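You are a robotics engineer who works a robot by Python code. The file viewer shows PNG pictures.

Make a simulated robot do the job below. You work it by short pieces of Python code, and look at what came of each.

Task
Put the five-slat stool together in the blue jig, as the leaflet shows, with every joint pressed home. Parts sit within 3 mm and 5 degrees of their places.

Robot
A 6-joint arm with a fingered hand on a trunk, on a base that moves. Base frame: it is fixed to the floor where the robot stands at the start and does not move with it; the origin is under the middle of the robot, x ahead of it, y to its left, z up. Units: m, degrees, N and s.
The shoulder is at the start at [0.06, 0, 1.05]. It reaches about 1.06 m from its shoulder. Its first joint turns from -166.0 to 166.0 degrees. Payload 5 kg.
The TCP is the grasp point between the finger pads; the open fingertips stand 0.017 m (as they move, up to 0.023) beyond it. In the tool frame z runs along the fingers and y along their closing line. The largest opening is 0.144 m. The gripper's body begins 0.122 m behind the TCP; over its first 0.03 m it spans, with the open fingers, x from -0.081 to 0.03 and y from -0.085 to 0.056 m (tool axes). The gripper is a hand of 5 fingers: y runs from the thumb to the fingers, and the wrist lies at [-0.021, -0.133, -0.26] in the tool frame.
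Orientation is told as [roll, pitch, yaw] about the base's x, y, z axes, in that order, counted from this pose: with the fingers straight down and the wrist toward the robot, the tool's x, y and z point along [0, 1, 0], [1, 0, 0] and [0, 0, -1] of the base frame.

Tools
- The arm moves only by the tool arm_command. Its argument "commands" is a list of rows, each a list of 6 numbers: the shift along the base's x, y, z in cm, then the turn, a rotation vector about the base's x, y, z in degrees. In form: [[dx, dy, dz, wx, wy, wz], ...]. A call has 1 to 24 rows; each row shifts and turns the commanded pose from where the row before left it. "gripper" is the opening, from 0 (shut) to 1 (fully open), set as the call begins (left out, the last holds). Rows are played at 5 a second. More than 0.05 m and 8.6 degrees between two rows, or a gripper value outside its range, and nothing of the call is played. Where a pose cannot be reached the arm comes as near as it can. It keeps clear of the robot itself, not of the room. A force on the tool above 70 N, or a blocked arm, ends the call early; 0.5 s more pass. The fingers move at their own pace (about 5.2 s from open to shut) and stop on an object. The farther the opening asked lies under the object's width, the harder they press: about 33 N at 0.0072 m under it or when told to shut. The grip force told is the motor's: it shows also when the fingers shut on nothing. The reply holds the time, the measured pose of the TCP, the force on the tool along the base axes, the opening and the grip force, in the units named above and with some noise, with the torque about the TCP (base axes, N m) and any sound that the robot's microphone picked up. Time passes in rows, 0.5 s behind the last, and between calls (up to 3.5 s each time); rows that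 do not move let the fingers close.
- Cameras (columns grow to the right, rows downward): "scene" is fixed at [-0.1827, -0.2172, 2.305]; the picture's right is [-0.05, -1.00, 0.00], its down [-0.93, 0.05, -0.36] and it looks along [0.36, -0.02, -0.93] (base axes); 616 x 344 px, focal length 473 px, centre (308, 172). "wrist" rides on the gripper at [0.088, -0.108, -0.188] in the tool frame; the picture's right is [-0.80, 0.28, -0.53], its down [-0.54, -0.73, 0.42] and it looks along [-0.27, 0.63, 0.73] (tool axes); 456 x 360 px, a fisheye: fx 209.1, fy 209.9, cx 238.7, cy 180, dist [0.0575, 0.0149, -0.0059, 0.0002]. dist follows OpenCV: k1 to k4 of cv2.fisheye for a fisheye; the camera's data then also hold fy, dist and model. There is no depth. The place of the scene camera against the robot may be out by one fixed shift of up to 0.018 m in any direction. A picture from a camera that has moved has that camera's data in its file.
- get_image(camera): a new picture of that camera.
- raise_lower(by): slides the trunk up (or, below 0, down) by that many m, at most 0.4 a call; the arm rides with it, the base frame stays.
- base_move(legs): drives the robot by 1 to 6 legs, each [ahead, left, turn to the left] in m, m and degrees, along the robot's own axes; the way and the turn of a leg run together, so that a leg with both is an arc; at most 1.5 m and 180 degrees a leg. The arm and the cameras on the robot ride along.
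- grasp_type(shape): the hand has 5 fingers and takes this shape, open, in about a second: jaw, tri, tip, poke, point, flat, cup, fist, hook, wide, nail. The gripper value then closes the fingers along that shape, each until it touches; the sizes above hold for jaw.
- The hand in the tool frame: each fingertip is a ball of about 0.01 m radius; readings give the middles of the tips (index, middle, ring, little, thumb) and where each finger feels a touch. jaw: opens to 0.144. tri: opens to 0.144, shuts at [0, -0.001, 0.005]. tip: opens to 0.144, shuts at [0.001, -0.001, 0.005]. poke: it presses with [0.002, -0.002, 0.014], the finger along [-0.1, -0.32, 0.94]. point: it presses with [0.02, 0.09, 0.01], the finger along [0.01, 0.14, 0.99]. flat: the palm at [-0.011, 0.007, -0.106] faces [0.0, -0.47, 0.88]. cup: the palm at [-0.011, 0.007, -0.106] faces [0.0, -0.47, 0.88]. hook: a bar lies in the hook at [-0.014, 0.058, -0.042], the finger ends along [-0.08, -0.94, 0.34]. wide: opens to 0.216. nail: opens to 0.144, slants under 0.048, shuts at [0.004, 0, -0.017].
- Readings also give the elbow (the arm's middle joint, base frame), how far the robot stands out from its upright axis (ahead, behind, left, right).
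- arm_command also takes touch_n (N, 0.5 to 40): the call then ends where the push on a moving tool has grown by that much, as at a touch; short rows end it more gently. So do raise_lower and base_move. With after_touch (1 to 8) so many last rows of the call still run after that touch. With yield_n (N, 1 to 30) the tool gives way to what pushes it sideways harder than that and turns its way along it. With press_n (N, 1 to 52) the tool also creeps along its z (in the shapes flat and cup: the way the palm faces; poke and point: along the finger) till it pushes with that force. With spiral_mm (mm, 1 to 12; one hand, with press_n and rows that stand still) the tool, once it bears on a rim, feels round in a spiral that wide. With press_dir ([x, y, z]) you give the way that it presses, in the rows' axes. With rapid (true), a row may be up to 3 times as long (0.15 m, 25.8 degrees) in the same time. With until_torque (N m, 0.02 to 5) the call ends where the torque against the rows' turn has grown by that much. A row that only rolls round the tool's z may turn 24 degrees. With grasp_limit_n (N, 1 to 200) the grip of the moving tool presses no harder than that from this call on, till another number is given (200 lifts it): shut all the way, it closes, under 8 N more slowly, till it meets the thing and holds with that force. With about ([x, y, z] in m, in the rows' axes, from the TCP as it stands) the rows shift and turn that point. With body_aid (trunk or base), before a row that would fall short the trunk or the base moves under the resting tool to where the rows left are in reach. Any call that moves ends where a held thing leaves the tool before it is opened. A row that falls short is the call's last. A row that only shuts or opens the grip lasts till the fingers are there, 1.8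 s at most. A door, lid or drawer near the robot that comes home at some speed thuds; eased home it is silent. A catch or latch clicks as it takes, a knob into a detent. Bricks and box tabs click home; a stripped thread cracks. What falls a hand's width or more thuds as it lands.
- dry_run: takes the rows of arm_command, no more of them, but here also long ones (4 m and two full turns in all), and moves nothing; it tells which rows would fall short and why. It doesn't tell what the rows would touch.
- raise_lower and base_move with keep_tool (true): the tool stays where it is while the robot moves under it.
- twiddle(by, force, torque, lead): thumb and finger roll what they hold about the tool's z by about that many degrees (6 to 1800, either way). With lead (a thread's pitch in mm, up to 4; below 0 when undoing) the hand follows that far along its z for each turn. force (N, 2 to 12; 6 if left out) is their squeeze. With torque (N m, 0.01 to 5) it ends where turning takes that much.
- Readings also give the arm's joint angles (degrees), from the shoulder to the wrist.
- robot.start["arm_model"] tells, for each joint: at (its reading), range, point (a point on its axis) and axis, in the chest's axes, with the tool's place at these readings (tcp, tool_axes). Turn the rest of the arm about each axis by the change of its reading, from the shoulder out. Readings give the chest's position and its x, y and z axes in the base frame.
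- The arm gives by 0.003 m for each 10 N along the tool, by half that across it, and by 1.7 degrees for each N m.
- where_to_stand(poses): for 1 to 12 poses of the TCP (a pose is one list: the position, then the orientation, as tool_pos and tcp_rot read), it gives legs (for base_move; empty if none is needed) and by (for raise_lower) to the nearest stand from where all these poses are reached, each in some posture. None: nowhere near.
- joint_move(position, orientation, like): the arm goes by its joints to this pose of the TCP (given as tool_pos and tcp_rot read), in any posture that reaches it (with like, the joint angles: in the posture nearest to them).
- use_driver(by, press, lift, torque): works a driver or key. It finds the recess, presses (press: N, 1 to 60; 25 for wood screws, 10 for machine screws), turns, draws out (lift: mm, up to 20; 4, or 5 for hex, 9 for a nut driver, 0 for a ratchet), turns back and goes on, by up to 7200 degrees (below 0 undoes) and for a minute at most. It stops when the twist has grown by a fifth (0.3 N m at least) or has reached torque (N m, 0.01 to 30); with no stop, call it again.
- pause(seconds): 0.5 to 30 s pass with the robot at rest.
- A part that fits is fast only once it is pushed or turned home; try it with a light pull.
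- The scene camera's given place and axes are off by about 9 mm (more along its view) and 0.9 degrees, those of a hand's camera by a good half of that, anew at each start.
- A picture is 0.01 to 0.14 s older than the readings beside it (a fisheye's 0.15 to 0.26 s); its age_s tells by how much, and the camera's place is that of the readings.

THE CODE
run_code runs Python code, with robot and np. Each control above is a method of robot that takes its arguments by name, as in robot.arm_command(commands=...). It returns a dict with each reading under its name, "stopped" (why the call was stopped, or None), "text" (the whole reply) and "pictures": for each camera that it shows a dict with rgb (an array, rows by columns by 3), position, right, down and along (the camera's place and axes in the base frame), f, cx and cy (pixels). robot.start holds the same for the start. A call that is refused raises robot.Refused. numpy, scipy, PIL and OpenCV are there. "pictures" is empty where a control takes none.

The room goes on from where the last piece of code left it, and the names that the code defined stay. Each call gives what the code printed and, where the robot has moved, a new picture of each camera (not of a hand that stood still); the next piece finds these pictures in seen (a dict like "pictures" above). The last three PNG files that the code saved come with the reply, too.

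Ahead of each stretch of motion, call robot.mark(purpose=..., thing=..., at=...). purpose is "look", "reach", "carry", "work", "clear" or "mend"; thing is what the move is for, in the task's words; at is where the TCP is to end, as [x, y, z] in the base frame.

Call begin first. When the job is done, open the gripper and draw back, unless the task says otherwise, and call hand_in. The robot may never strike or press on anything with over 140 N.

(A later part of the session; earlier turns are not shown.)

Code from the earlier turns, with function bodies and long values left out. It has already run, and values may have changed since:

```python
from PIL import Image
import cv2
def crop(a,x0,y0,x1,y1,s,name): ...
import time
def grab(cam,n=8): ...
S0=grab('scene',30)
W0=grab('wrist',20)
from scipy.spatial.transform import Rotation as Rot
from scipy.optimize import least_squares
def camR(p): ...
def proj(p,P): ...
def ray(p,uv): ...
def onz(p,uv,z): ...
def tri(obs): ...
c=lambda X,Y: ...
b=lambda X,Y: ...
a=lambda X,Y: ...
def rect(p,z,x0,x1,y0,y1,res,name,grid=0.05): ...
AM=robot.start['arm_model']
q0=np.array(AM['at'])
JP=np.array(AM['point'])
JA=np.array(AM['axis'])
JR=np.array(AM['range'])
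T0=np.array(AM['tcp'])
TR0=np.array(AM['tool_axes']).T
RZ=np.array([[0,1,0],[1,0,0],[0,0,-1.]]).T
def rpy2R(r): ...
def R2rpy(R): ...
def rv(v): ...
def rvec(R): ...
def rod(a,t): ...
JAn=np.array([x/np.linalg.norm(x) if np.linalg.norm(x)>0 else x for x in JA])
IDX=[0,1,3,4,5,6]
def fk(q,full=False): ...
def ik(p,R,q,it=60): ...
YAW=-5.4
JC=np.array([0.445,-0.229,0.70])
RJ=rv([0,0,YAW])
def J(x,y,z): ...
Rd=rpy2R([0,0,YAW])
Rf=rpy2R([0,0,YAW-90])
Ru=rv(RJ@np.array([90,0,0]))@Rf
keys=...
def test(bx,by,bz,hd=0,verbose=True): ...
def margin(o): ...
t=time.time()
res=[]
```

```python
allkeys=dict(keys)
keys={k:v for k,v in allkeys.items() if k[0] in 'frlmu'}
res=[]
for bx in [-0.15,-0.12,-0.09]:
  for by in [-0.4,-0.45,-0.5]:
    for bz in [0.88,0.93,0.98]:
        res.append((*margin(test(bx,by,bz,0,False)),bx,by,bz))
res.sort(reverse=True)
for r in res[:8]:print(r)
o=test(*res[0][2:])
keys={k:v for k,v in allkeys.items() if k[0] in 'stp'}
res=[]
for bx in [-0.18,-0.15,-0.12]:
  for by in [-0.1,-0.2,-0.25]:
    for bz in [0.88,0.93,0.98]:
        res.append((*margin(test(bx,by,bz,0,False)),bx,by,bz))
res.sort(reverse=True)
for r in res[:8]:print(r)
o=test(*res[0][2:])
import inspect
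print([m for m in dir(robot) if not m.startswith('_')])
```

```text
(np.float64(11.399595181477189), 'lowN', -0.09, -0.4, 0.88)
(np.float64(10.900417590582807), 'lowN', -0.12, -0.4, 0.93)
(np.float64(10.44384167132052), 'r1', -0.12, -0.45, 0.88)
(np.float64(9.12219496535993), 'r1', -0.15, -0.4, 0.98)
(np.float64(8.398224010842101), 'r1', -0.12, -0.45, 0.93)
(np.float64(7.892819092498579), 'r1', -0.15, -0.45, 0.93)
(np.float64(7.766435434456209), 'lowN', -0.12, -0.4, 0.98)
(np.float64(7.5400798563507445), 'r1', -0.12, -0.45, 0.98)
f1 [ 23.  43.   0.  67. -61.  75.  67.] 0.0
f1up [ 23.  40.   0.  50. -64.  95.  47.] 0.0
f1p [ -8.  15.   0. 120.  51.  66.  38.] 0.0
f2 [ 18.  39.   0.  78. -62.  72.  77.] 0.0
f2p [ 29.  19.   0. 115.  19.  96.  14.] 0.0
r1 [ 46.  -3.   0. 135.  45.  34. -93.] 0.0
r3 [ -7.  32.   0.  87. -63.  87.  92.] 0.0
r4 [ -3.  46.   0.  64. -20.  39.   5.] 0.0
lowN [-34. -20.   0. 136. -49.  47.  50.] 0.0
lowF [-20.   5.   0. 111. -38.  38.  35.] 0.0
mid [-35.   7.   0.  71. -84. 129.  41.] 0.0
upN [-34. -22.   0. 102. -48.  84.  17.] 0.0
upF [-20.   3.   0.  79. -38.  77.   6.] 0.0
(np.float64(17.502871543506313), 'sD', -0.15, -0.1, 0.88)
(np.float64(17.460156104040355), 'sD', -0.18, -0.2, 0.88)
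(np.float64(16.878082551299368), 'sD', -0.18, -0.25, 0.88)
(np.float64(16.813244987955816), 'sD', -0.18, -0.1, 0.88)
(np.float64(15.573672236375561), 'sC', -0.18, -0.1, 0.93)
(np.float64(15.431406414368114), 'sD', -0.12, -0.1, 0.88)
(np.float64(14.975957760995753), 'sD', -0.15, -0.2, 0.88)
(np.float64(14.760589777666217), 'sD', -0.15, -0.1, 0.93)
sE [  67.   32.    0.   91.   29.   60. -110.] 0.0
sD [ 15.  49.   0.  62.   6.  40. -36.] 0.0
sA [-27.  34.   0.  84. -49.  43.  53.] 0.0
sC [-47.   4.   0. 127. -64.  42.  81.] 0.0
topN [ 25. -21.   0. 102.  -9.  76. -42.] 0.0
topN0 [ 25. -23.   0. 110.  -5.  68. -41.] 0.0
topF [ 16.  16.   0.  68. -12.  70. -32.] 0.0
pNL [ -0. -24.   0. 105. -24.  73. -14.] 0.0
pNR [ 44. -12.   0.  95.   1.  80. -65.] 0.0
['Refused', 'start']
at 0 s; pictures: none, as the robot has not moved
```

```python
from scipy.spatial.transform import Slerp
from scipy.ndimage import gaussian_filter1d
ST={'r':robot.start,'p':np.array(robot.start['tool_pos'],float),'R':rpy2R(robot.start['tcp_rot'])}
VIEWS={'W0':W0}; W0['tp']=np.array(robot.start['tool_pos']); W0['tR']=rpy2R(robot.start['tcp_rot']); W0['r']=robot.start
LOG=[]
def mp(): return np.array(ST['r']['tool_pos'],float)
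def mR(): return rpy2R(ST['r']['tcp_rot'])
def took(r,show=True):
    ST['r']=r; LOG.append({k:v for k,v in r.items() if k!='pictures'})
    if show: print(r['text'])
    return r
def plan(wps,v=0.04,w=7.0,blend=0.03,p0=None,R0=None,ease=True):
    """poses (one per row) along a rounded polyline, eased at both ends"""
    P=[ST['p'] if p0 is None else np.array(p0)];Rs=[ST['R'] if R0 is None else R0]
    for p,R in wps: P.append(np.array(p,float));Rs.append(Rs[-1] if R is None else R)
    P=np.array(P)
    d=[max(np.linalg.norm(P[i+1]-P[i])/v,np.linalg.norm(rvec(Rs[i+1]@Rs[i].T))/w,1e-6) for i in range(len(P)-1)]
    s=np.r_[0,np.cumsum(d)];L=s[-1]
    N=400;ss=np.linspace(0,L,N)
    PP=np.array([np.interp(ss,s,P[:,k]) for k in range(3)]).T
    Q=Slerp(s,Rot.from_matrix(Rs))(np.clip(ss,0,L)).as_quat()
    for i in range(1,N):
        if Q[i]@Q[i-1]<0:Q[i]*=-1
    if blend and len(P)>2:
        sg=min(blend/v/L*N/2,N/5)
        def sm(A):
            B=np.r_[2*A[0]-A[:0:-1],A,2*A[-1]-A[-2::-1]]; return gaussian_filter1d(B,sg,axis=0)[N-1:2*N-1]
        PP=sm(PP);Q=sm(Q)
    if ease:
        n=int(np.ceil(L+1.6)); wt=np.minimum(1,np.minimum((np.arange(n)+1)*0.45,(n-np.arange(n))*0.33))
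    else:
        n=max(1,int(np.ceil(L-1e-6))); wt=np.ones(n)
    u=np.cumsum(wt)/wt.sum()*L
    return [(np.array([np.interp(x,ss,PP[:,k]) for k in range(3)]),Rot.from_quat([np.interp(x,ss,Q[:,k]) for k in range(4)]).as_matrix()) for x in u]
def torows(poses,p=None,R=None):
    p=ST['p'] if p is None else p;R=ST['R'] if R is None else R;rows=[]
    for pp,RR in poses:
        rows.append([float(x) for x in np.r_[(pp-p)*100,rvec(RR@R.T)]]);p,R=pp,RR
    return rows
def chest():
    r=ST['r'];return np.array(r['chest position']),np.array(r['chest axes']).T
def checkq(poses,show=True,q=None):
    c,Rc=chest();q=np.array(ST['r']['joint angles']) if q is None else q;out=[]
    for p,R in poses:
        q2,e=ik(Rc.T@(p-c),Rc.T@R,q);out.append(q2)
        if show: print(p.round(3),R2rpy(R).round(0),q2.round(0),round(e,4),'dq',np.abs(q2-q).max().round(0))
        q=q2
    return out
def play(poses,still=0,show=True,**kw):
    rows=torows(poses)+[[0]*6]*still
    assert len(rows)<=24,len(rows)
    r=robot.arm_command(commands=rows,**kw);took(r,show)
    if r['stopped'] or any(k in kw for k in('press_n','yield_n')): ST['p']=mp();ST['R']=mR()
    elif poses: ST['p'],ST['R']=poses[-1]
    return r
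def snap(name,n=6):
    p=grab('wrist',n);p['tp']=mp();p['tR']=mR();p['r']={k:v for k,v in ST['r'].items() if k!='pictures'};VIEWS[name]=p
    s=grab('scene',n);s['tp']=mp();s['tR']=mR();VIEWS['S'+name]=s
    return p
P1=plan([((0.30,-0.43,0.97),rpy2R([0,0,-35])),((0.70,-0.377,1.0),Rf)])
checkq(P1);print(len(P1))
print(robot.dry_run(commands=torows(P1))['text'])
```

```text
[-0.037 -0.45   0.926] [ 0.  0. -2.] [ 116.   19.    0.  103.    6.   93. -156.] 0.0 dq 3.0
[-0.002 -0.448  0.931] [ 0.  0. -5.] [ 113.   16.    0.  107.   11.   88. -149.] 0.0 dq 6.0
[ 0.037 -0.446  0.936] [ 0.  0. -9.] [ 109.   12.    0.  112.   15.   83. -142.] 0.0 dq 7.0
[ 0.077 -0.443  0.941] [  0.   0. -13.] [ 105.    8.    0.  116.   20.   77. -135.] 0.0 dq 7.0
[ 0.116 -0.441  0.946] [  0.   0. -17.] [ 100.    5.    0.  119.   24.   71. -127.] 0.0 dq 8.0
[ 0.155 -0.439  0.951] [  0.   0. -21.] [  95.    2.    0.  122.   27.   65. -118.] 0.0 dq 9.0
[ 0.194 -0.436  0.956] [  0.   0. -24.] [  89.   -1.    0.  123.   30.   58. -109.] 0.0 dq 10.0
[ 0.233 -0.434  0.961] [  0.   0. -28.] [ 83.  -2.   0. 124.  31.  52. -98.] 0.0 dq 11.0
[ 0.272 -0.432  0.966] [  0.   0. -32.] [ 77.  -3.   0. 125.  31.  45. -86.] 0.0 dq 12.0
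[ 0.311 -0.428  0.971] [  0.   0. -37.] [ 70.  -4.   0. 124.  28.  38. -71.] 0.0 dq 15.0
[ 0.35  -0.423  0.974] [  0.   0. -43.] [ 63.  -4.   0. 124.  19.  32. -49.] 0.0 dq 21.0
[ 0.389 -0.418  0.977] [  0.   0. -48.] [ 56.  -2.   0. 122.   4.  28. -23.] 0.0 dq 26.0
[ 0.428 -0.413  0.98 ] [  0.   0. -54.] [ 49.   0.   0. 119. -14.  28.   3.] 0.0 dq 27.0
[ 0.467 -0.408  0.983] [  0.   0. -60.] [ 43.   4.   0. 114. -30.  32.  25.] 0.0 dq 22.0
[ 0.506 -0.403  0.985] [  0.   0. -66.] [ 38.   8.   0. 109. -41.  39.  40.] 0.0 dq 15.0
[ 0.545 -0.398  0.988] [  0.   0. -72.] [ 33.  13.   0. 102. -48.  47.  49.] 0.0 dq 9.0
[ 0.584 -0.392  0.991] [  0.   0. -78.] [ 29.  19.   0.  94. -52.  56.  55.] 0.0 dq 9.0
[ 0.623 -0.387  0.994] [  0.   0. -84.] [ 26.  25.   0.  84. -56.  65.  58.] 0.0 dq 10.0
[ 0.661 -0.382  0.997] [  0.   0. -90.] [ 23.  33.   0.  72. -59.  75.  59.] 0.0 dq 12.0
[ 0.687 -0.379  0.999] [  0.   0. -93.] [ 22.  39.   0.  63. -61.  83.  58.] 0.0 dq 9.0
[ 0.7   -0.377  1.   ] [  0.   0. -95.] [ 21.  42.   0.  57. -63.  87.  58.] 0.0 dq 6.0
21
every row is in reach
fingertips at the last pose, as now bent (base frame): [[0.703, -0.459, 0.996], [0.678, -0.457, 0.995], [0.655, -0.456, 1.001], [0.633, -0.451, 1.027], [0.709, -0.295, 0.998]]
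at 0 s; pictures: scene, wrist
```

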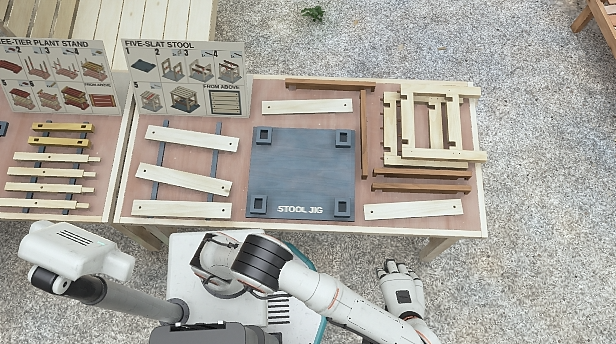

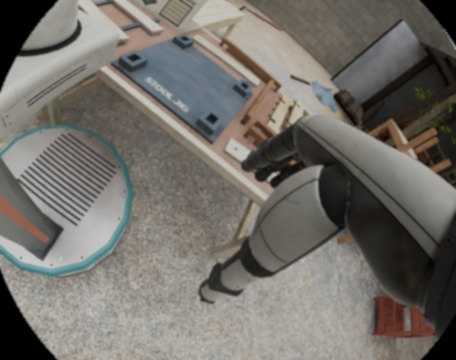

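```python
robot.mark(purpose='reach',thing='first side frame',at=[0.595,-0.797,0.75])
play(plan([((0.30,-0.43,0.97),rpy2R([0,0,-32]))]),gripper=0.62)
snap('W1')
play(plan([((0.70,-0.377,1.0),Rf)],v=0.033,w=6))
snap('W2')
crop(VIEWS['W1']['rgb'],0,0,456,360,3,'a.png')
crop(VIEWS['W2']['rgb'],0,0,456,360,3,'b.png')
```

```text
clock: 2.7
tool_pos: [0.3014, -0.4304, 0.9699]
tcp_rot: [-0.2, 0.2, -32.2]
contact_force: [0.0, 0.1, 0.2]
torque: [-0.02, -0.01, 0.02]
opening: 0.0906
finger_force: 0.1
shape: jaw
fingertips: [[0.0079, 0.0538, 0.0059], [-0.0168, 0.0553, 0.0062], [-0.0391, 0.055, -0.0006], [-0.0594, 0.059, -0.0179], [0.0001, -0.0559, 0.0055]]
joint angles: [72.5, -2.9, 0.0, 123.2, 29.1, 42.8, -79.5]
elbow: [0.0672, -0.0178, 1.4074]
joints allow a turn about the tool's z of: [10.0, -90.0]
trunk travel left (down, up): [-0.459, 0.131]
robot x, y, heading: [-0.0035, 0.0005, 0.1]
stands out: [0.384, 0.319, 0.319, 0.529]
chest position: [0.0003, -0.0007, 1.0491]
chest axes: [[1.0, 0.0, 0.0], [0.0, 1.0, 0.0005], [0.0, -0.0005, 1.0]]
clock: 6.0
tool_pos: [0.7022, -0.3772, 0.9998]
tcp_rot: [-0.4, 0.0, -95.7]
contact_force: [-0.4, -1.1, 0.9]
torque: [-0.01, 0.02, 0.01]
opening: 0.0906
finger_force: 0.0
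shape: jaw
fingertips: [[0.0079, 0.0538, 0.0059], [-0.0168, 0.0553, 0.0062], [-0.0391, 0.055, -0.0006], [-0.0606, 0.0596, -0.0175], [0.0001, -0.0559, 0.0055]]
joint angles: [20.9, 42.4, 0.0, 56.2, -63.1, 88.3, 56.8]
elbow: [0.3109, -0.0971, 1.2846]
joints allow a turn about the tool's z of: [20.0, -130.0]
trunk travel left (down, up): [-0.459, 0.131]
robot x, y, heading: [-0.0035, 0.0005, 0.1]
stands out: [0.821, 0.319, 0.319, 0.475]
chest position: [0.002, -0.001, 1.0493]
chest axes: [[1.0, 0.0, -0.0016], [0.0, 1.0, 0.0005], [0.0016, -0.0005, 1.0]]
at 6 s; pictures: scene, wrist, a.png, b.png
```

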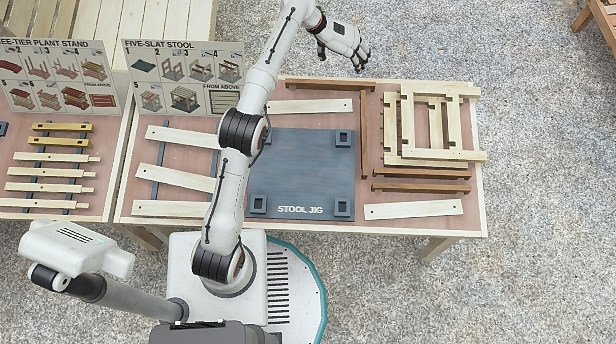

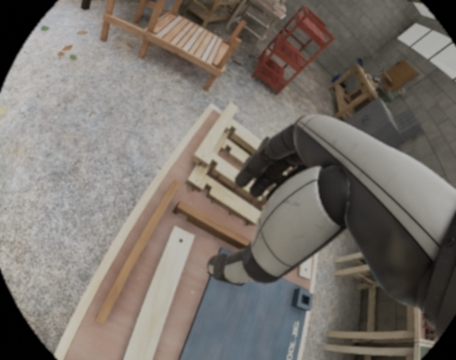

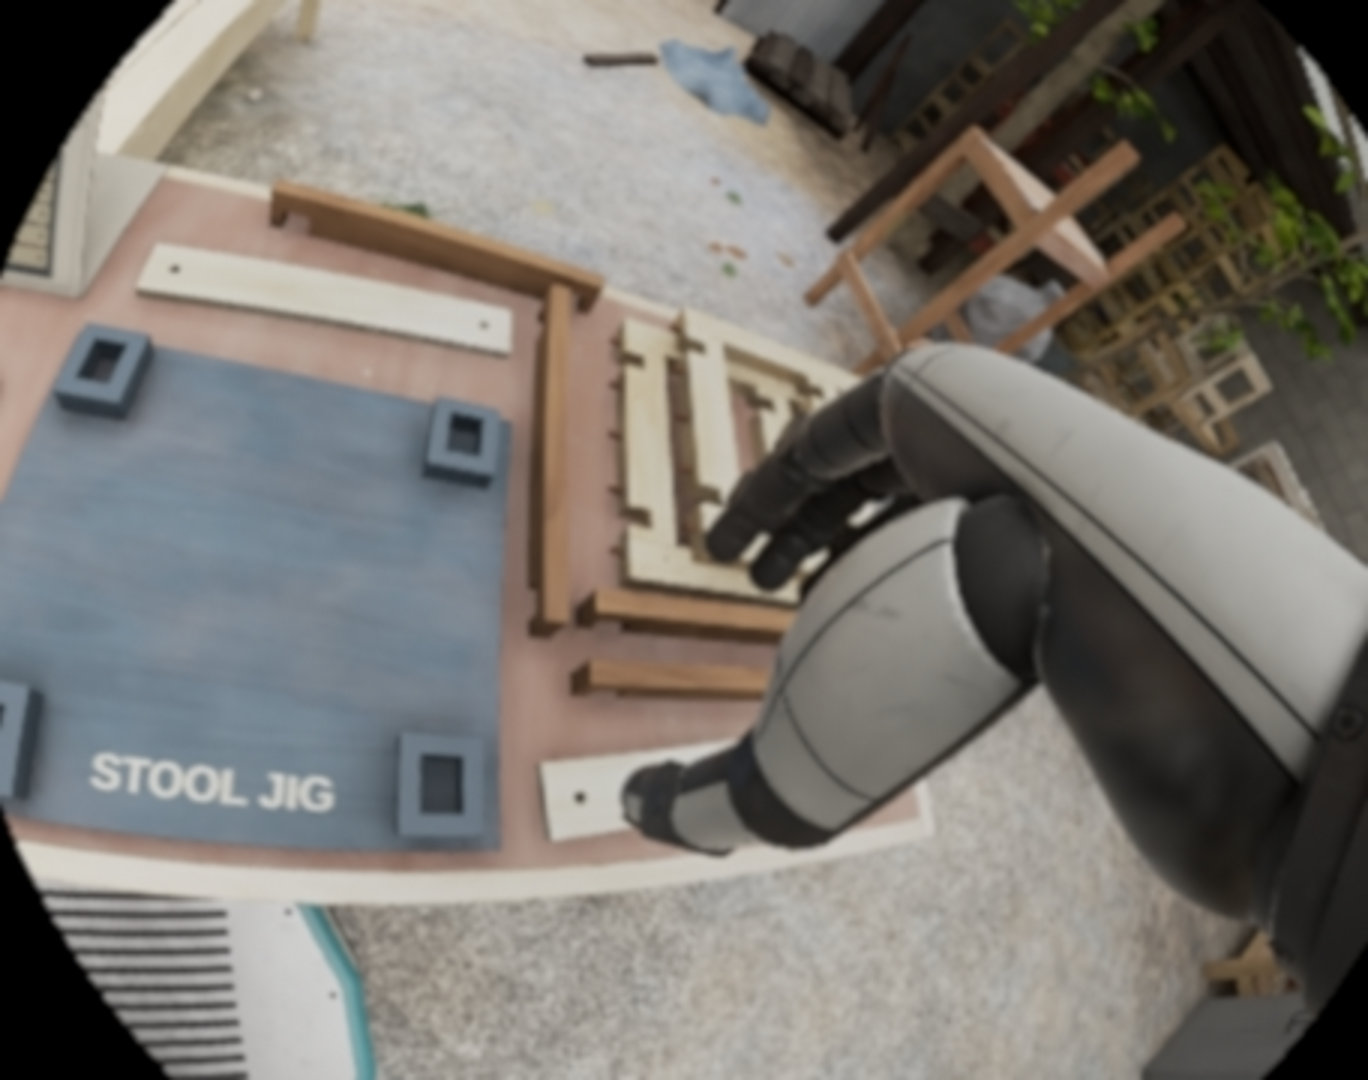

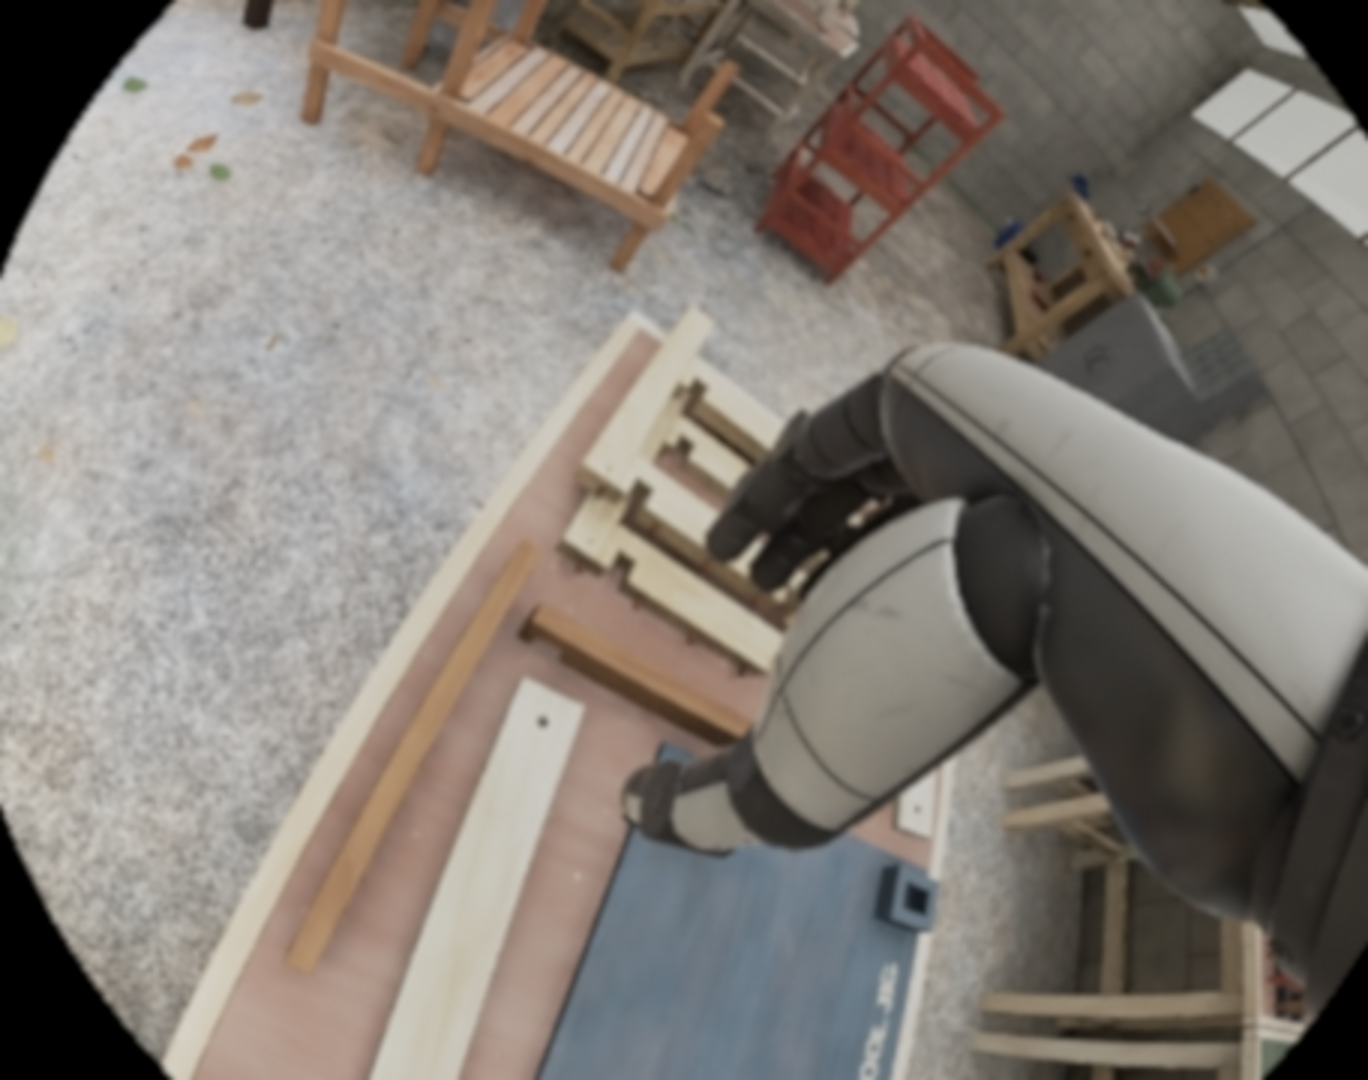

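```python
r=took(robot.base_move(legs=[[-0.11,-0.42,0]]))
snap('W3')
r=took(robot.raise_lower(by=-0.13))
ST['p']=mp();ST['R']=mR()
snap('W4')
crop(VIEWS['W3']['rgb'],0,0,456,360,3,'a.png')
crop(VIEWS['W4']['rgb'],0,0,456,360,3,'b.png')
for k in ['W0','W1','W2','W3','W4']:
    v=VIEWS[k];print(k,v['tR'].T@(v['position']-v['tp']),rvec(v['tR'].T@camR(v)))
print(VIEWS['SW4']['position'])
```

```text
clock: 8.7
tool_pos: [0.592, -0.7968, 1.0006]
tcp_rot: [-0.4, 0.1, -95.6]
contact_force: [-0.1, 0.0, -0.9]
torque: [-0.04, 0.02, -0.01]
opening: 0.0906
finger_force: 0.1
shape: jaw
fingertips: [[0.0079, 0.0538, 0.0059], [-0.0168, 0.0553, 0.0062], [-0.0391, 0.055, -0.0006], [-0.0606, 0.0596, -0.0175], [0.0001, -0.0559, 0.0055]]
joint angles: [20.9, 42.4, 0.0, 56.2, -62.9, 88.2, 56.7]
elbow: [0.2002, -0.5125, 1.2849]
trunk travel left (down, up): [-0.459, 0.131]
robot x, y, heading: [-0.1117, -0.4175, -0.1]
stands out: [0.821, 0.319, 0.319, 0.475]
chest position: [-0.109, -0.4191, 1.0506]
chest axes: [[1.0, -0.0012, -0.0016], [0.0012, 1.0, 0.0001], [0.0016, -0.0001, 1.0]]
clock: 10.9
tool_pos: [0.5916, -0.7972, 0.8703]
tcp_rot: [-0.4, 0.1, -95.7]
contact_force: [0.4, -0.1, -0.3]
torque: [-0.02, -0.05, -0.04]
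opening: 0.0906
finger_force: 0.1
shape: jaw
fingertips: [[0.0079, 0.0538, 0.0059], [-0.0168, 0.0553, 0.0062], [-0.0391, 0.055, -0.0006], [-0.0606, 0.0596, -0.0175], [0.0001, -0.0559, 0.0055]]
joint angles: [20.9, 42.4, 0.0, 56.1, -63.0, 88.2, 56.7]
elbow: [0.2001, -0.5164, 1.1539]
trunk travel left (down, up): [-0.329, 0.261]
robot x, y, heading: [-0.1116, -0.4176, -0.1]
stands out: [0.821, 0.319, 0.319, 0.476]
chest position: [-0.1081, -0.4197, 0.9196]
chest axes: [[1.0, -0.0011, -0.0015], [0.0011, 1.0, 0.0005], [0.0015, -0.0005, 1.0]]
W0 [ 0.0864 -0.1064 -0.1892] [-35.2046  45.8371 142.2323]
W1 [ 0.0873 -0.1068 -0.1891] [-34.9752  46.1704 142.1514]
W2 [ 0.0869 -0.1074 -0.1892] [-34.944   45.8903 142.1599]
W3 [ 0.0871 -0.1067 -0.1899] [-34.9129  45.9304 142.1821]
W4 [ 0.0884 -0.1085 -0.1887] [-34.8402  45.9893 142.1441]
[-0.1827 -0.2172  2.305 ]
at 11 s; pictures: scene, wrist, a.png, b.png
```

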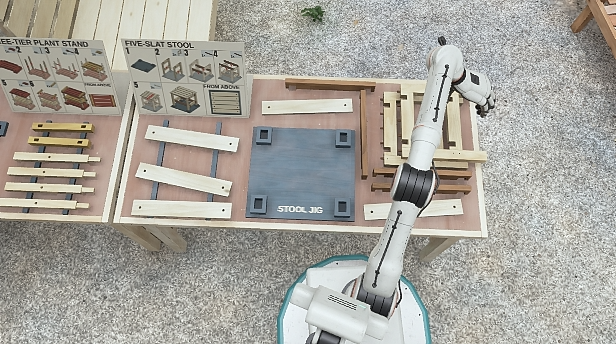

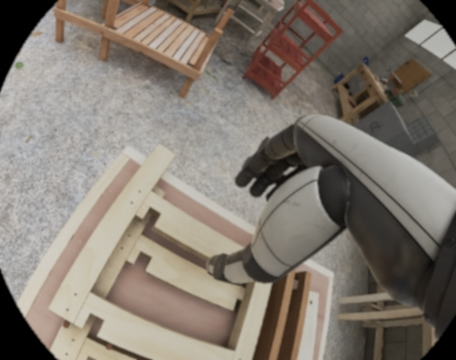

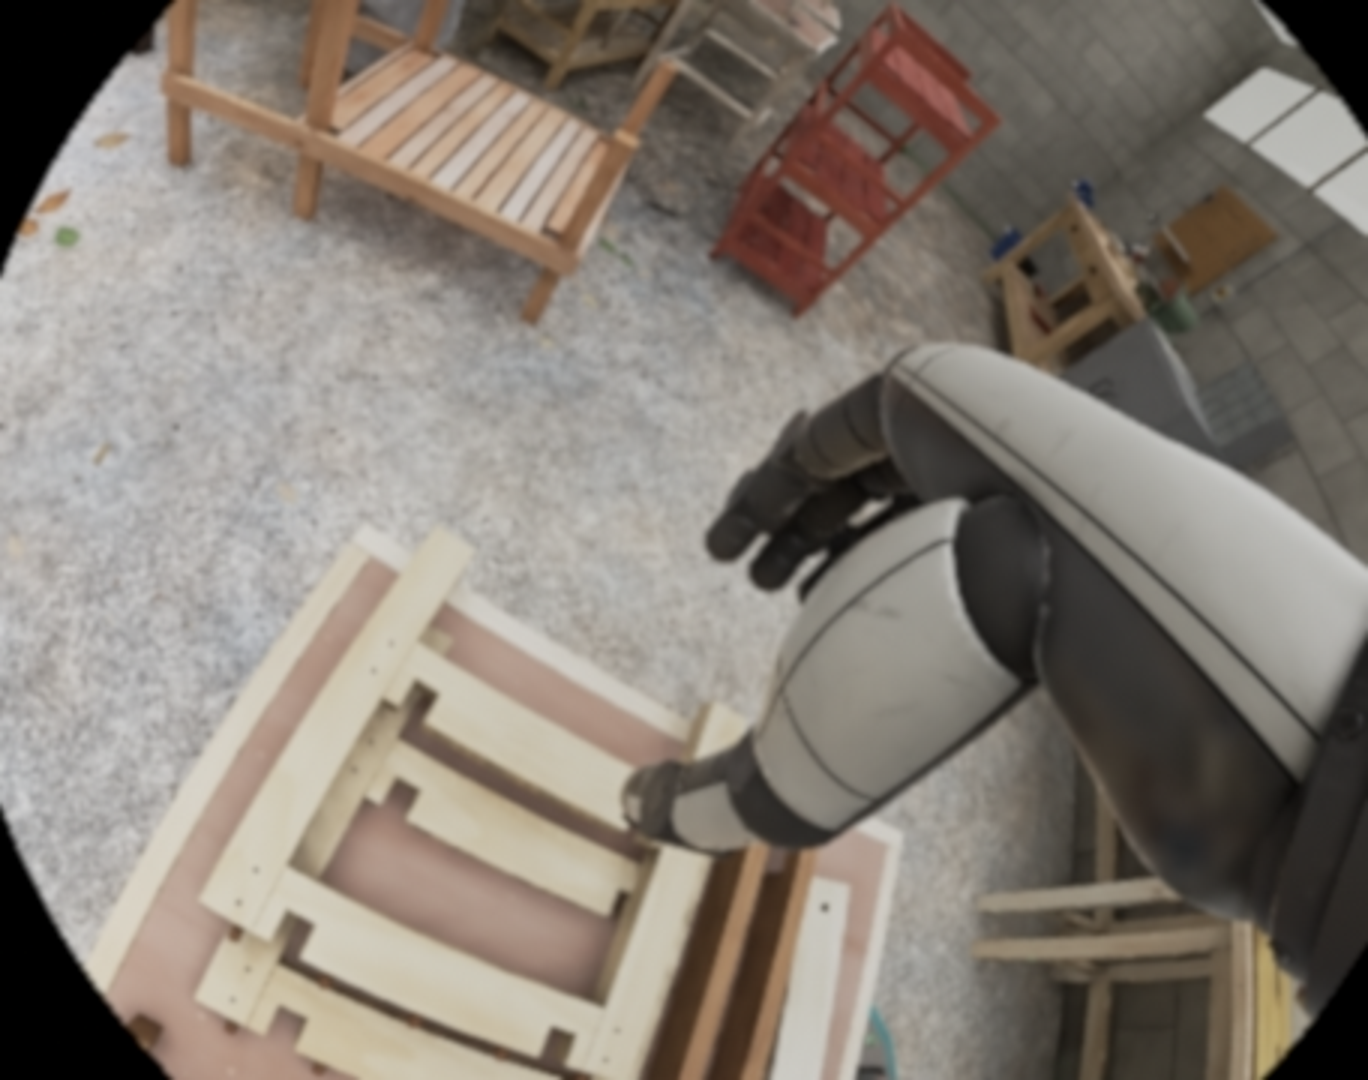

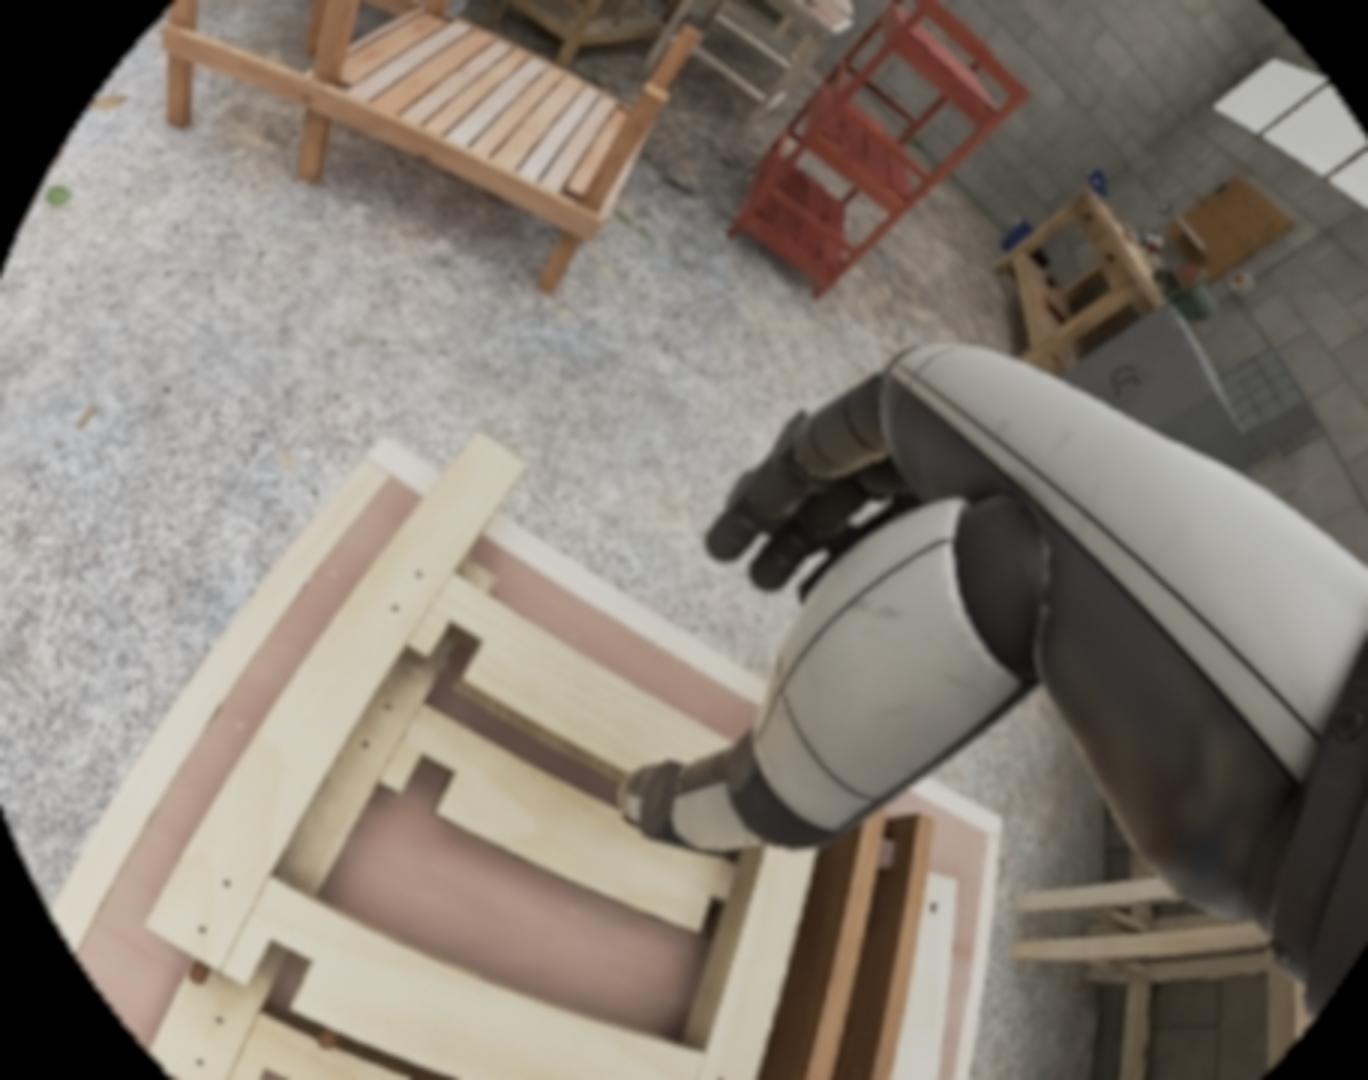

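```python
for k in ['W2','W3','W4']:
    v=VIEWS[k];print(k,v['position'],v['right'],v['along'])
src=r'''
from scipy.ndimage import map_coordinates, gaussian_filter
from scipy.spatial import cKDTree
def B(x0,x1,y0,y1,z0,z1): return [[min(x0,x1),min(y0,y1),min(z0,z1)],[max(x0,x1),max(y0,y1),max(z0,z1)]]
def boxes(tp,D):
    o=[]
    if tp=='frame':
        c,w,t,H,bt=D['sx'],D['f.lw']/2,D['f.lt']/2,D['f.H'],D['f.bt']/2
        for s in(-1,1): o.append(B(s*c-w,s*c+w,-t,t,0,H))
        for z1,h,nc,nd in[(H,D['f.h1'],D['f.nc1'],D['f.nd1']),(D['f.z2'],D['f.h2'],D['f.nc2'],D['f.nd2'])]:
            nw=D['f.nw']/2
            o.append(B(-nc+nw,nc-nw,-bt,bt,z1-h,z1))
            for s in(-1,1):
                o.append(B(s*(nc-nw),s*(nc+nw),-bt,bt,z1-h,z1-nd)); o.append(B(s*(nc+nw),s*(c-w),-bt,bt,z1-h,z1))
    elif tp=='rail':
        L,t,h,c,nw,nd=D['r.L']/2,D['r.t']/2,D['r.h'],D['sy'],D['r.nw']/2,D['r.nd']
        o.append(B(-t,t,-c+nw,c-nw,0,h))
        for s in(-1,1): o.append(B(-t,t,s*(c-nw),s*(c+nw),nd,h));o.append(B(-t,t,s*(c+nw),s*L,0,h))
    elif tp=='slat':
        o.append(B(-D['s.w']/2,D['s.w']/2,-D['s.L']/2,D['s.L']/2,0,D['s.t']))
    elif tp=='jig':
        o.append(B(-D['j.px'],D['j.px'],-D['j.py'],D['j.py'],0,D['j.pt']))
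        ix,iy,ox,oy=D['j.ix']/2,D['j.iy']/2,D['j.ox']/2,D['j.oy']/2;z0,z1=D['j.pt'],D['j.h']
        for a in(-1,1):
            for b in(-1,1):
                x,y=a*D['sx'],b*D['sy']
                for s in(-1,1):
                    o.append(B(x+s*ix,x+s*ox,y-oy,y+oy,z0,z1));o.append(B(x-ix,x+ix,y+s*iy,y+s*oy,z0,z1))
    return np.array(o)
def rvf(v):
    v=np.radians(v);t=np.linalg.norm(v)
    return np.eye(3) if t<1e-12 else rod(v/t,t)
def g3(D,k,s='xyz'): return np.array([D.get(k+c,0.) for c in s])
def toolpose(vn,D=None):
    D=PAR if D is None else D
    wn=vn[1:] if vn[0]=='S' else vn
    v=VIEWS[wn]
    if 'R0' not in v: v['R0']=camR(v)
    R=v['R0']@MR.T;p=v['position']-R@MP
    return rvf(g3(D,wn+'.r'))@R,p+g3(D,wn+'.')
def cam(vn,D=None):
    D=PAR if D is None else D
    v=VIEWS[vn]
    if 'R0' not in v: v['R0']=camR(v)
    if vn[0]=='S': return v['R0']@rvf(g3(D,'sc.r')),v['position']+g3(D,'sc.')
    R,p=toolpose(vn,D)
    return R@rvf(g3(D,'wc.r'))@MR,p+R@(MP+g3(D,'wc.'))
def CV(vn,D=None):
    R,p=cam(vn,D);v=dict(VIEWS[vn]);v.update(position=p,right=R[:,0],down=R[:,1],along=R[:,2]);return v
def pj(v,Rp,P):
    X=(P-Rp[1])@Rp[0]
    if 'dist' in v and v.get('model')=='fisheye':
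        r=np.hypot(X[:,0],X[:,1]); th=np.arctan2(r,X[:,2]); k=v['dist'];t2=th*th
        s=th*(1+t2*(k[0]+t2*(k[1]+t2*(k[2]+k[3]*t2))))/np.maximum(r,1e-12)
        return np.stack([v['cx']+v['f']*X[:,0]*s,v['cy']+v['fy']*X[:,1]*s],-1)
    return np.stack([v['cx']+v['f']*X[:,0]/X[:,2],v['cy']+v['f']*X[:,1]/X[:,2]],-1)
def opose(k,vn=None,D=None):
    D=PAR if D is None else D
    o=OBJ[k];R=rvf([0,0,D.get(k+'.rz',0)])@rvf([D.get(k+'.rx',0),D.get(k+'.ry',0),0])@o.get('R0',np.eye(3));t=g3(D,k+'.')
    if 'off' in o: t=t+o['off'](D)
    if 'piv' in o: t=t-R@o['piv']
    par=o.get('par')
    if par is None: return R,t+[0,0,D['tz']]
    Rp,tp=toolpose(vn,D) if par=='tool' else opose(par,vn,D)
    return Rp@R,tp+Rp@t
def addobj(k,tp,x=0,y=0,z=0,rz=0,rx=0,ry=0,**kw):
    OBJ[k]=dict(type=tp,**kw)
    for c,v in zip(['x','y','z','rx','ry','rz'],[x,y,z,rx,ry,rz]):PAR[k+'.'+c]=float(v)
def edgesamples(bx,step):
    I=[];F=[];A=[]
    for i,(lo,hi) in enumerate(bx):
        for a in range(3):
            n=max(1,int((hi[a]-lo[a])/step));b,c=(a+1)%3,(a+2)%3
            for s1 in(0,1):
                for s2 in(0,1):
                    f=np.zeros((n,3));f[:,a]=(np.arange(n)+.5)/n;f[:,b]=s1;f[:,c]=s2
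                    F.append(f);I+=[i]*n;A+=[a]*n
    I=np.array(I);F=np.vstack(F);A=np.array(A);P=bx[I,0]+F*(bx[I,1]-bx[I,0]);E=np.eye(3)
    cnt=0
    for s1 in(-1,1):
        for s2 in(-1,1):
            Q=P+1e-4*(s1*E[(A+1)%3]+s2*E[(A+2)%3])
            cnt=cnt+((Q[:,None]>=bx[None,:,0])&(Q[:,None]<=bx[None,:,1])).all(2).any(1)
    m=(cnt==1)|(cnt==3)
    return I[m],F[m],A[m],cnt[m]
def occluded(C,P,R,t,bx):
    c=(C-t)@R;d=(P-t)@R-c;d=np.where(np.abs(d)<1e-9,1e-9,d)
    t0=(bx[None,:,0]-c)/d[:,None];t1=(bx[None,:,1]-c)/d[:,None]
    tn=np.minimum(t0,t1).max(2);tf=np.maximum(t0,t1).min(2)
    return ((tn<tf)&(tf>0)&(tn<1-0.0008/np.linalg.norm(d,axis=1)[:,None])).any(1)
def vismask(vn):
    v=VIEWS[vn]
    if 'mask' in v: return v['mask']
    h,w=v['rgb'].shape[:2];m=np.ones((h,w),np.uint8)
    if vn[0]=='W':
        yy,xx=np.mgrid[:h,:w];m[np.hypot(xx-v['cx'],yy-v['cy'])>246]=0
        cv2.fillPoly(m,[np.array([(291,122),(306,111),(330,114),(456,186),(456,360),(410,360),(415,310),(385,298),(343,238),(278,285),(258,287),(243,262),(247,240),(256,210),(266,190),(285,160)])],0)
        ft=np.array(v['r']['fingertips']);R,p=toolpose(vn);uv=pj(v,cam(vn),ft@R.T+p)
        I=lambda u:tuple(int(round(x)) for x in u)
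        for i in range(4):
            cv2.line(m,I(uv[i]),I(uv[i]+[16,-22]),0,22);cv2.line(m,I(uv[i]+[16,-22]),(300,136+8*i),0,28)
        cv2.line(m,I(uv[4]),I(uv[4]*.6+.4*np.array([262,268])),0,32);cv2.line(m,I(uv[4]*.6+.4*np.array([262,268])),(265,258),0,40)
    elif vn!='S0':
        r=VIEWS[vn[1:]]['r'];c=np.array(r['chest position']);Rc=np.array(r['chest axes']).T
        tp,tR,P,A=fk(r['joint angles'],True);Rp=cam(vn)
        T=lambda x:tp+tR@np.array(x);ft=np.array(r['fingertips'])
        caps=[(P[1],P[3],.075),(P[3],P[4],.07),(P[4],P[5],.052),(P[5],P[6],.06),(P[6],T([-.022,-.03,-.15]),.05),(T([.0,-.03,-.15]),T([.005,.04,-.09]),.032),(T([-.05,-.03,-.15]),T([-.055,.04,-.09]),.032),(P[6],T([.088,-.108,-.2]),.035),(T([0,-.05,-.11]),T(ft[4]),.02)]+[(T([f[0],.05,-.08]),T(f),.018) for f in ft[:4]]
        for a,b,rad in caps:
            Q=np.linspace(a,b,12)@Rc.T+c;uv=pj(v,Rp,Q);z=((Q-Rp[1])@Rp[0])[:,2]
            for u,zz in zip(uv,z): cv2.circle(m,(int(u[0]),int(u[1])),int(v['f']*rad/zz+1),0,-1)
    else: m[228:]=0
    m[:3]=0;m[-3:]=0;m[:,:3]=0;m[:,-3:]=0
    v['mask']=m;return m
def visible(vn,step=0.003,usemask=True):
    v=VIEWS[vn];Rp=cam(vn);out=[];G={k:(*opose(k,vn),boxes(OBJ[k]['type'],PAR)) for k in v['objs']};m=vismask(vn);h,w=m.shape
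    for k,(R,t,bx) in G.items():
        I,F,A,cnt=edgesamples(bx,step);P=(bx[I,0]+F*(bx[I,1]-bx[I,0]))@R.T+t
        uv=pj(v,Rp,P);ok=(uv[:,0]>0)&(uv[:,0]<w-1)&(uv[:,1]>0)&(uv[:,1]<h-1)&(((P-Rp[1])@Rp[0])[:,2]>0.01)
        if usemask: ok[ok]=m[uv[ok,1].astype(int),uv[ok,0].astype(int)]>0
        for k2,g in G.items():
            if ok.any(): ok[ok]=~occluded(Rp[1],P[ok],*g)
        if not ok.any(): continue
        T=pj(v,Rp,P[ok]+1e-4*R.T[A[ok]])-uv[ok];sc=np.linalg.norm(T,axis=1);T/=sc[:,None]
        out.append(dict(k=k,vn=vn,I=I[ok],F=F[ok],uv=uv[ok],T=T,cnt=cnt[ok],len=sc/1e-4*step))
    return out
def measure(vn,rng=3.,only=None,step=0.003,gmin=5,sep=None):
    v=VIEWS[vn];S=visible(vn,step);fine=visible(vn,0.001 if vn[0]=='W' else 0.002,False)
    if not S: return []
    tree=cKDTree(np.vstack([s['uv'] for s in fine]));out=[]
    sep=sep or (3.2 if vn[0]=='W' else 2.2)
    if 'sm' not in v: v['sm']=gaussian_filter(v['rgb'],(0.5,0.5,0)).astype(np.float32)
    ds=np.arange(-rng-1,rng+1.01,0.25)
    for s in S:
        if only and s['k'] not in only: continue
        T=s['T'];N=np.stack([-T[:,1],T[:,0]],1);uv=s['uv'];ok=np.ones(len(uv),bool)
        for o in np.arange(1.2,sep-0.4,0.5):
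            for sg in(-1,1): ok&=tree.query(uv+sg*o*N)[0]>0.8
        pr=0
        for a in(-1,0,1):
            X=(uv[:,None]+ds[None,:,None]*N[:,None]+0.8*a*T[:,None]-0.5).astype(np.float32)
            pr=pr+cv2.remap(v['sm'],X[...,0],X[...,1],cv2.INTER_CUBIC)/3
        g=np.linalg.norm(pr[:,4:]-pr[:,:-4],axis=2)/1.732;d=ds[2:-2]
        pk=np.zeros_like(g,bool);pk[:,1:-1]=(g[:,1:-1]>=g[:,:-2])&(g[:,1:-1]>g[:,2:])
        score=np.where(pk,np.sqrt(g)*np.exp(-0.5*(d/(rng*0.7))**2),0);j=np.clip(score.argmax(1),2,len(d)-3);n=np.arange(len(j))
        ok&=(score.max(1)>0)&(g[n,j]>gmin)
        den=g[n,j-2]-2*g[n,j]+g[n,j+2];off=d[j]+np.clip(0.25*(g[n,j-2]-g[n,j+2])/np.minimum(den,-1e-6),-.3,.3)
        X=(uv[:,None]+(off[:,None]+np.array([-2,2]))[...,None]*N[:,None]-0.5).astype(np.float32)
        l=cv2.remap(v['sm'],X[...,0],X[...,1],cv2.INTER_LINEAR).mean(2);con=(l[:,0]-l[:,1])/(l.sum(1)+1)
        wt=np.sqrt(np.minimum(s['len']/3,1))*np.minimum(g[n,j]/14,1)*np.where(s['cnt']==3,0.5,1)
        if ok.any(): out.append(dict(k=s['k'],vn=vn,I=s['I'][ok],F=s['F'][ok],N=N[ok],uv=(uv+off[:,None]*N)[ok],w=wt[ok],con=con[ok]))
    return out
PTS=[]
def resid(M,D,pts=()):
    bc={};cc={};o=[]
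    for m in M:
        tp=OBJ[m['k']]['type'];vn=m['vn']
        if tp not in bc: bc[tp]=boxes(tp,D)
        if vn not in cc: cc[vn]=cam(vn,D)
        bx=bc[tp];R,t=opose(m['k'],vn,D);I=m['I']
        uv=pj(VIEWS[vn],cc[vn],(bx[I,0]+m['F']*(bx[I,1]-bx[I,0]))@R.T+t)
        o.append(((uv-m['uv'])*m['N']).sum(1)+D['bias'+vn[0]]*m['con'])
    for vn,k,fn,uv,w in pts:
        if vn not in cc: cc[vn]=cam(vn,D)
        R,t=opose(k,vn,D);o.append(pj(VIEWS[vn],cc[vn],(R@np.array(fn(D))+t)[None])[0]-uv)
    return np.concatenate(o)
def sig0(k):
    ang=k[-3:] in('.rx','.ry','.rz')
    if k[0]=='W': return (0,0.03 if ang else 0.0002)
    if k[:3]=='wc.': return (0,0.5 if ang else 0.004)
    if k[:3]=='sc.': return (0,0.9 if ang else 0.012)
    if k[:4]=='bias': return (0,0.5)
    return (PAR.get(k,0),3 if ang else 0.004)
def solve(M,free,pts=(),it=4,c=0.4,show=False):
    for k in free: PAR.setdefault(k,0.)
    w=np.concatenate([m['w'] for m in M]+[[p[4]]*2 for p in pts]);mu,sg=np.array([sig0(k) for k in free]).T
    for i in range(it):
        r=resid(M,PAR,pts)
        if i%4==0:
            Jm=np.zeros((len(r),len(free)))
            for j,k in enumerate(free):
                D=dict(PAR);h=sg[j]*1e-3;D[k]+=h;Jm[:,j]=(resid(M,D,pts)-r)/h*sg[j]
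        W=w**2/(1+(r/c)**2)/0.5**2;x=(np.array([PAR[k] for k in free])-mu)/sg
        H=Jm.T@(Jm*W[:,None])+np.eye(len(free));dx=-np.linalg.solve(H,Jm.T@(W*r)+x)
        for k,d in zip(free,dx*sg):PAR[k]+=d
    r=resid(M,PAR,pts);sd=np.sqrt(np.diag(np.linalg.inv(H)))*sg
    if show:
        print('n',len(r),'med|r|',np.median(np.abs(r)).round(3))
        print('; '.join(('%s %.2f±%.2f'%(k,PAR[k],s) if (k[-3:] in('.rx','.ry','.rz') or k[:4]=='bias') else '%s %.1f±%.1f'%(k,PAR[k]*1e3,s*1e3)) for k,s in zip(free,sd)))
    return r
def fit(vns,free,rngs=(4,2.5,1.5),only=None,pts=(),**kw):
    for i,rg in enumerate(rngs):
        M=sum([measure(vn,rg,only,**kw) for vn in vns],[]);solve(M,free,pts,c=max(0.3,rg/5),show=i==len(rngs)-1)
    return M
def overlay(vn,name,box=None,s=3,M=None,extra=None,gain=1):
    v=VIEWS[vn];h,w=v['rgb'].shape[:2];x0,y0,x1,y1=box or(0,0,w,h)
    a=255*(np.clip(v['rgb'],0,255)/255)**(1/gain)
    im=np.array(Image.fromarray(a.astype(np.uint8)).crop((x0,y0,x1,y1)).resize((int((x1-x0)*s),int((y1-y0)*s)),Image.BICUBIC))
    def dots(uv,col,r=0):
        for u in ((uv-[x0,y0])*s):
            if 0<=u[0]<im.shape[1] and 0<=u[1]<im.shape[0]:
                if r: cv2.circle(im,(int(u[0]),int(u[1])),r,col,-1)
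                else: im[int(u[1]),int(u[0])]=col
    for e in visible(vn,0.001): dots(e['uv'],(255,0,0))
    for m in M or []:
        if m['vn']==vn: dots(m['uv'],(0,255,0),1)
    if extra is not None: dots(pj(v,cam(vn),np.array(extra)),(0,255,255),1)
    Image.fromarray(im).save(name)
def K6(k): return [k+'.'+c for c in['x','y','z','rx','ry','rz']]
def K3(k): return [k+'.'+c for c in['x','y','rz']]
'''
exec(src)
ws=['W0','W1','W2','W3','W4']
MP=np.mean([VIEWS[k]['tR'].T@(VIEWS[k]['position']-VIEWS[k]['tp']) for k in ws],0)
MR=Rot.from_matrix([VIEWS[k]['tR'].T@camR(VIEWS[k]) for k in ws]).mean().as_matrix()
print(MP,MR.T)
VIEWS['S0']=S0
# point-based first calibration
w3=lambda X,Y:(X/3,Y/3)
obs={'NL':[('S0',c(742,686)),('W0',a(268,288))],
'FL':[('S0',c(770,344)),('W0',a(521,192)),('W1',w3(102,360))],
'FR':[('S0',c(1168,358)),('W0',a(823,428)),('W1',w3(464,433))],
'NR':[('S0',c(1162,704)),('W0',a(660,592)),('W1',w3(441,784)),('W2',w3(915,898))],
'hE1':[('S0',b(223,1028)),('W0',a(780,744)),('W1',w3(580,797)),('W2',w3(917,808))],
'hE2':[('S0',b(801,992)),('W3',w3(824,907)),('W4',w3(933,907))],
'hD1':[('S0',c(795,210)),('W0',a(603,197)),('W1',w3(175,268))],
'hD2':[('S0',c(1175,200)),('W1',w3(484,325)),('W2',w3(542,721))],
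'fTL':[('W1',w3(685,308)),('W2',w3(582,467)),('W3',w3(201,899)),('W4',w3(147,924))],
'fTR':[('S0',b(985,155)),('W2',w3(693,305)),('W3',w3(438,527)),('W4',w3(479,431))],
'lTL':[('S0',b(307,188)),('W1',w3(624,321)),('W2',w3(561,537)),('W3',w3(196,992))]}
PAR={'biasW':0.,'biasS':0.}
fr=K6('wc')+K6('sc');names=list(obs)
X0=np.array([tri([(VIEWS[v],u) for v,u in obs[n]])[0] for n in names])
def f(x):
    D=dict(zip(fr,x[:12]));X=x[12:].reshape(-1,3);o=[x[:12]/np.array([sig0(k)[1] for k in fr])]
    for n,P in zip(names,X):
        for v,u in obs[n]: o.append((pj(VIEWS[v],cam(v,D),P[None])[0]-u)/0.4)
    return np.concatenate(o)
s=least_squares(f,np.r_[np.zeros(12),X0.ravel()],x_scale='jac',loss='soft_l1')
print(s.x[:12],np.sqrt(np.mean(s.fun[12:]**2))*.4)
for n,P in zip(names,s.x[12:].reshape(-1,3)):print(n,P)
PAR.update(zip(fr,s.x[:12]))
```

```text
W2 [ 0.8006 -0.2791  1.1884] [-0.8167 -0.2055  0.5392] [-0.332  -0.597  -0.7304]
W3 [ 0.6904 -0.6996  1.1901] [-0.8168 -0.2075  0.5383] [-0.3305 -0.5965 -0.7314]
W4 [ 0.6916 -0.6985  1.0586] [-0.8174 -0.2066  0.5379] [-0.3304 -0.5967 -0.7313]
[ 0.0872 -0.1071 -0.1893] [[-0.7962  0.2847 -0.5339]
 [-0.5433 -0.7246  0.4239]
 [-0.2662  0.6276  0.7316]]
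[-0.0042 -0.0081  0.0006  0.5621  0.2729 -0.2684 -0.0152 -0.0187  0.0061 -0.1396 -0.5846  0.0593] 0.2835382269712912
NL [ 0.3115 -0.0699  0.7278]
FL [ 0.577  -0.0941  0.7286]
FR [ 0.5515 -0.3893  0.7265]
NR [ 0.2799 -0.3649  0.7318]
hE1 [ 0.2631 -0.4693  0.7067]
hE2 [ 0.2663 -0.7598  0.7056]
hD1 [ 0.7028 -0.1142  0.7057]
hD2 [ 0.69   -0.4078  0.7135]
fTL [ 0.7482 -0.621   0.7488]
fTR [ 0.7188 -0.9194  0.7489]
lTL [ 0.7342 -0.5603  0.7211]
at 11 s; pictures: none, as the robot has not moved
```

```python
def toolpose(vn,D=None):
    D=PAR if D is None else D
    wn=vn[1:] if vn[0]=='S' else vn
    v=VIEWS[wn]
    if 'TP' not in v:
        R=camR(v)@MR.T; R=Rot.from_matrix([R,v['tR']]).mean().as_matrix()
        v['TP']=(R,0.5*(v['position']-camR(v)@MR.T@MP)+0.5*v['tp'])
    R,p=v['TP']
    return rvf(g3(D,wn+'.r'))@R,p+g3(D,wn+'.')
def sig0(k):
    ang=k[-3:] in('.rx','.ry','.rz')
    if k[0]=='W': return (0,0.06 if ang else 0.00035)
    if k[:3]=='wc.': return (0,0.5 if ang else 0.004)
    if k[:3]=='sc.': return (0,0.9 if ang else 0.012)
    if k[:4]=='bias': return (0,0.5)
    return (PAR.get(k,0),3 if ang else 0.004)
PAR.update({'tz':0.695,'sx':0.132,'sy':0.1475,'f.lw':.036,'f.lt':.027,'f.H':.30,'f.bt':.02,'f.h1':.048,'f.h2':.048,'f.z2':.132,'f.nc1':.09,'f.nc2':.09,'f.nd1':.024,'f.nd2':.024,'f.nw':.02,
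'r.L':.345,'r.t':.018,'r.h':.048,'r.nw':.022,'r.nd':.024,'s.w':.054,'s.L':.345,'s.t':.012,'j.px':.17,'j.py':.19,'j.pt':.008,'j.h':.033,'j.ix':.038,'j.iy':.029,'j.ox':.064,'j.oy':.056})
Sc=CV('S0')
addobj('jig','jig',0.431,-0.2295,0,-5.3)
def two(k,tp,u1,u2,ztop,z=0):
    A=onz(Sc,u1,ztop);Bq=onz(Sc,u2,ztop);m=(A+Bq)/2;d=A-Bq
    addobj(k,tp,m[0],m[1],z,np.degrees(np.arctan2(-d[0],d[1])));print(k,m,np.linalg.norm(d),PAR[k+'.rz'])
two('sE','slat',b(223,1028),b(801,992),.707);two('sD','slat',c(795,210),c(1175,200),.707)
two('sA','slat',c(217,337),c(602,394),.725,.018);two('sB','slat',c(174,529),c(565,612),.725,.018);two('sC','slat',c(150,712),c(566,725),.725,.018)
two('r1','rail',b(230,843),b(920,862),.743);two('r2','rail',b(241,738),b(922,762),.743);two('r3','rail',b(176,772),b(162,172),.743);two('r4','rail',c(877,76),c(1328,96),.743)
LY=rv([-90,0,0])
for k,u1,u2,zt,z in[('F1',b(433,645),b(985,155),.749,.0405),('F2',b(309,690),None,.722,.0135)]:
    A=onz(Sc,u1,zt);m=A+rv([0,0,-5.4])@np.array([.15,-.30,0])
    addobj(k,'frame',m[0],m[1],0,-5.4,R0=LY,off=(lambda D:np.array([0,0,1.5*D['f.lt']])) if k=='F1' else (lambda D:np.array([0,0,0.5*D['f.lt']])))
```

```text
Traceback (most recent call last):
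  File "code12", line 21, in <module>
    addobj('jig','jig',0.431,-0.2295,0,-5.3)
    ~~~~~~^^^^^^^^^^^^^^^^^^^^^^^^^^^^^^^^^^
NameError: name 'OBJ' is not defined
at 11 s; pictures: none, as the robot has not moved
```

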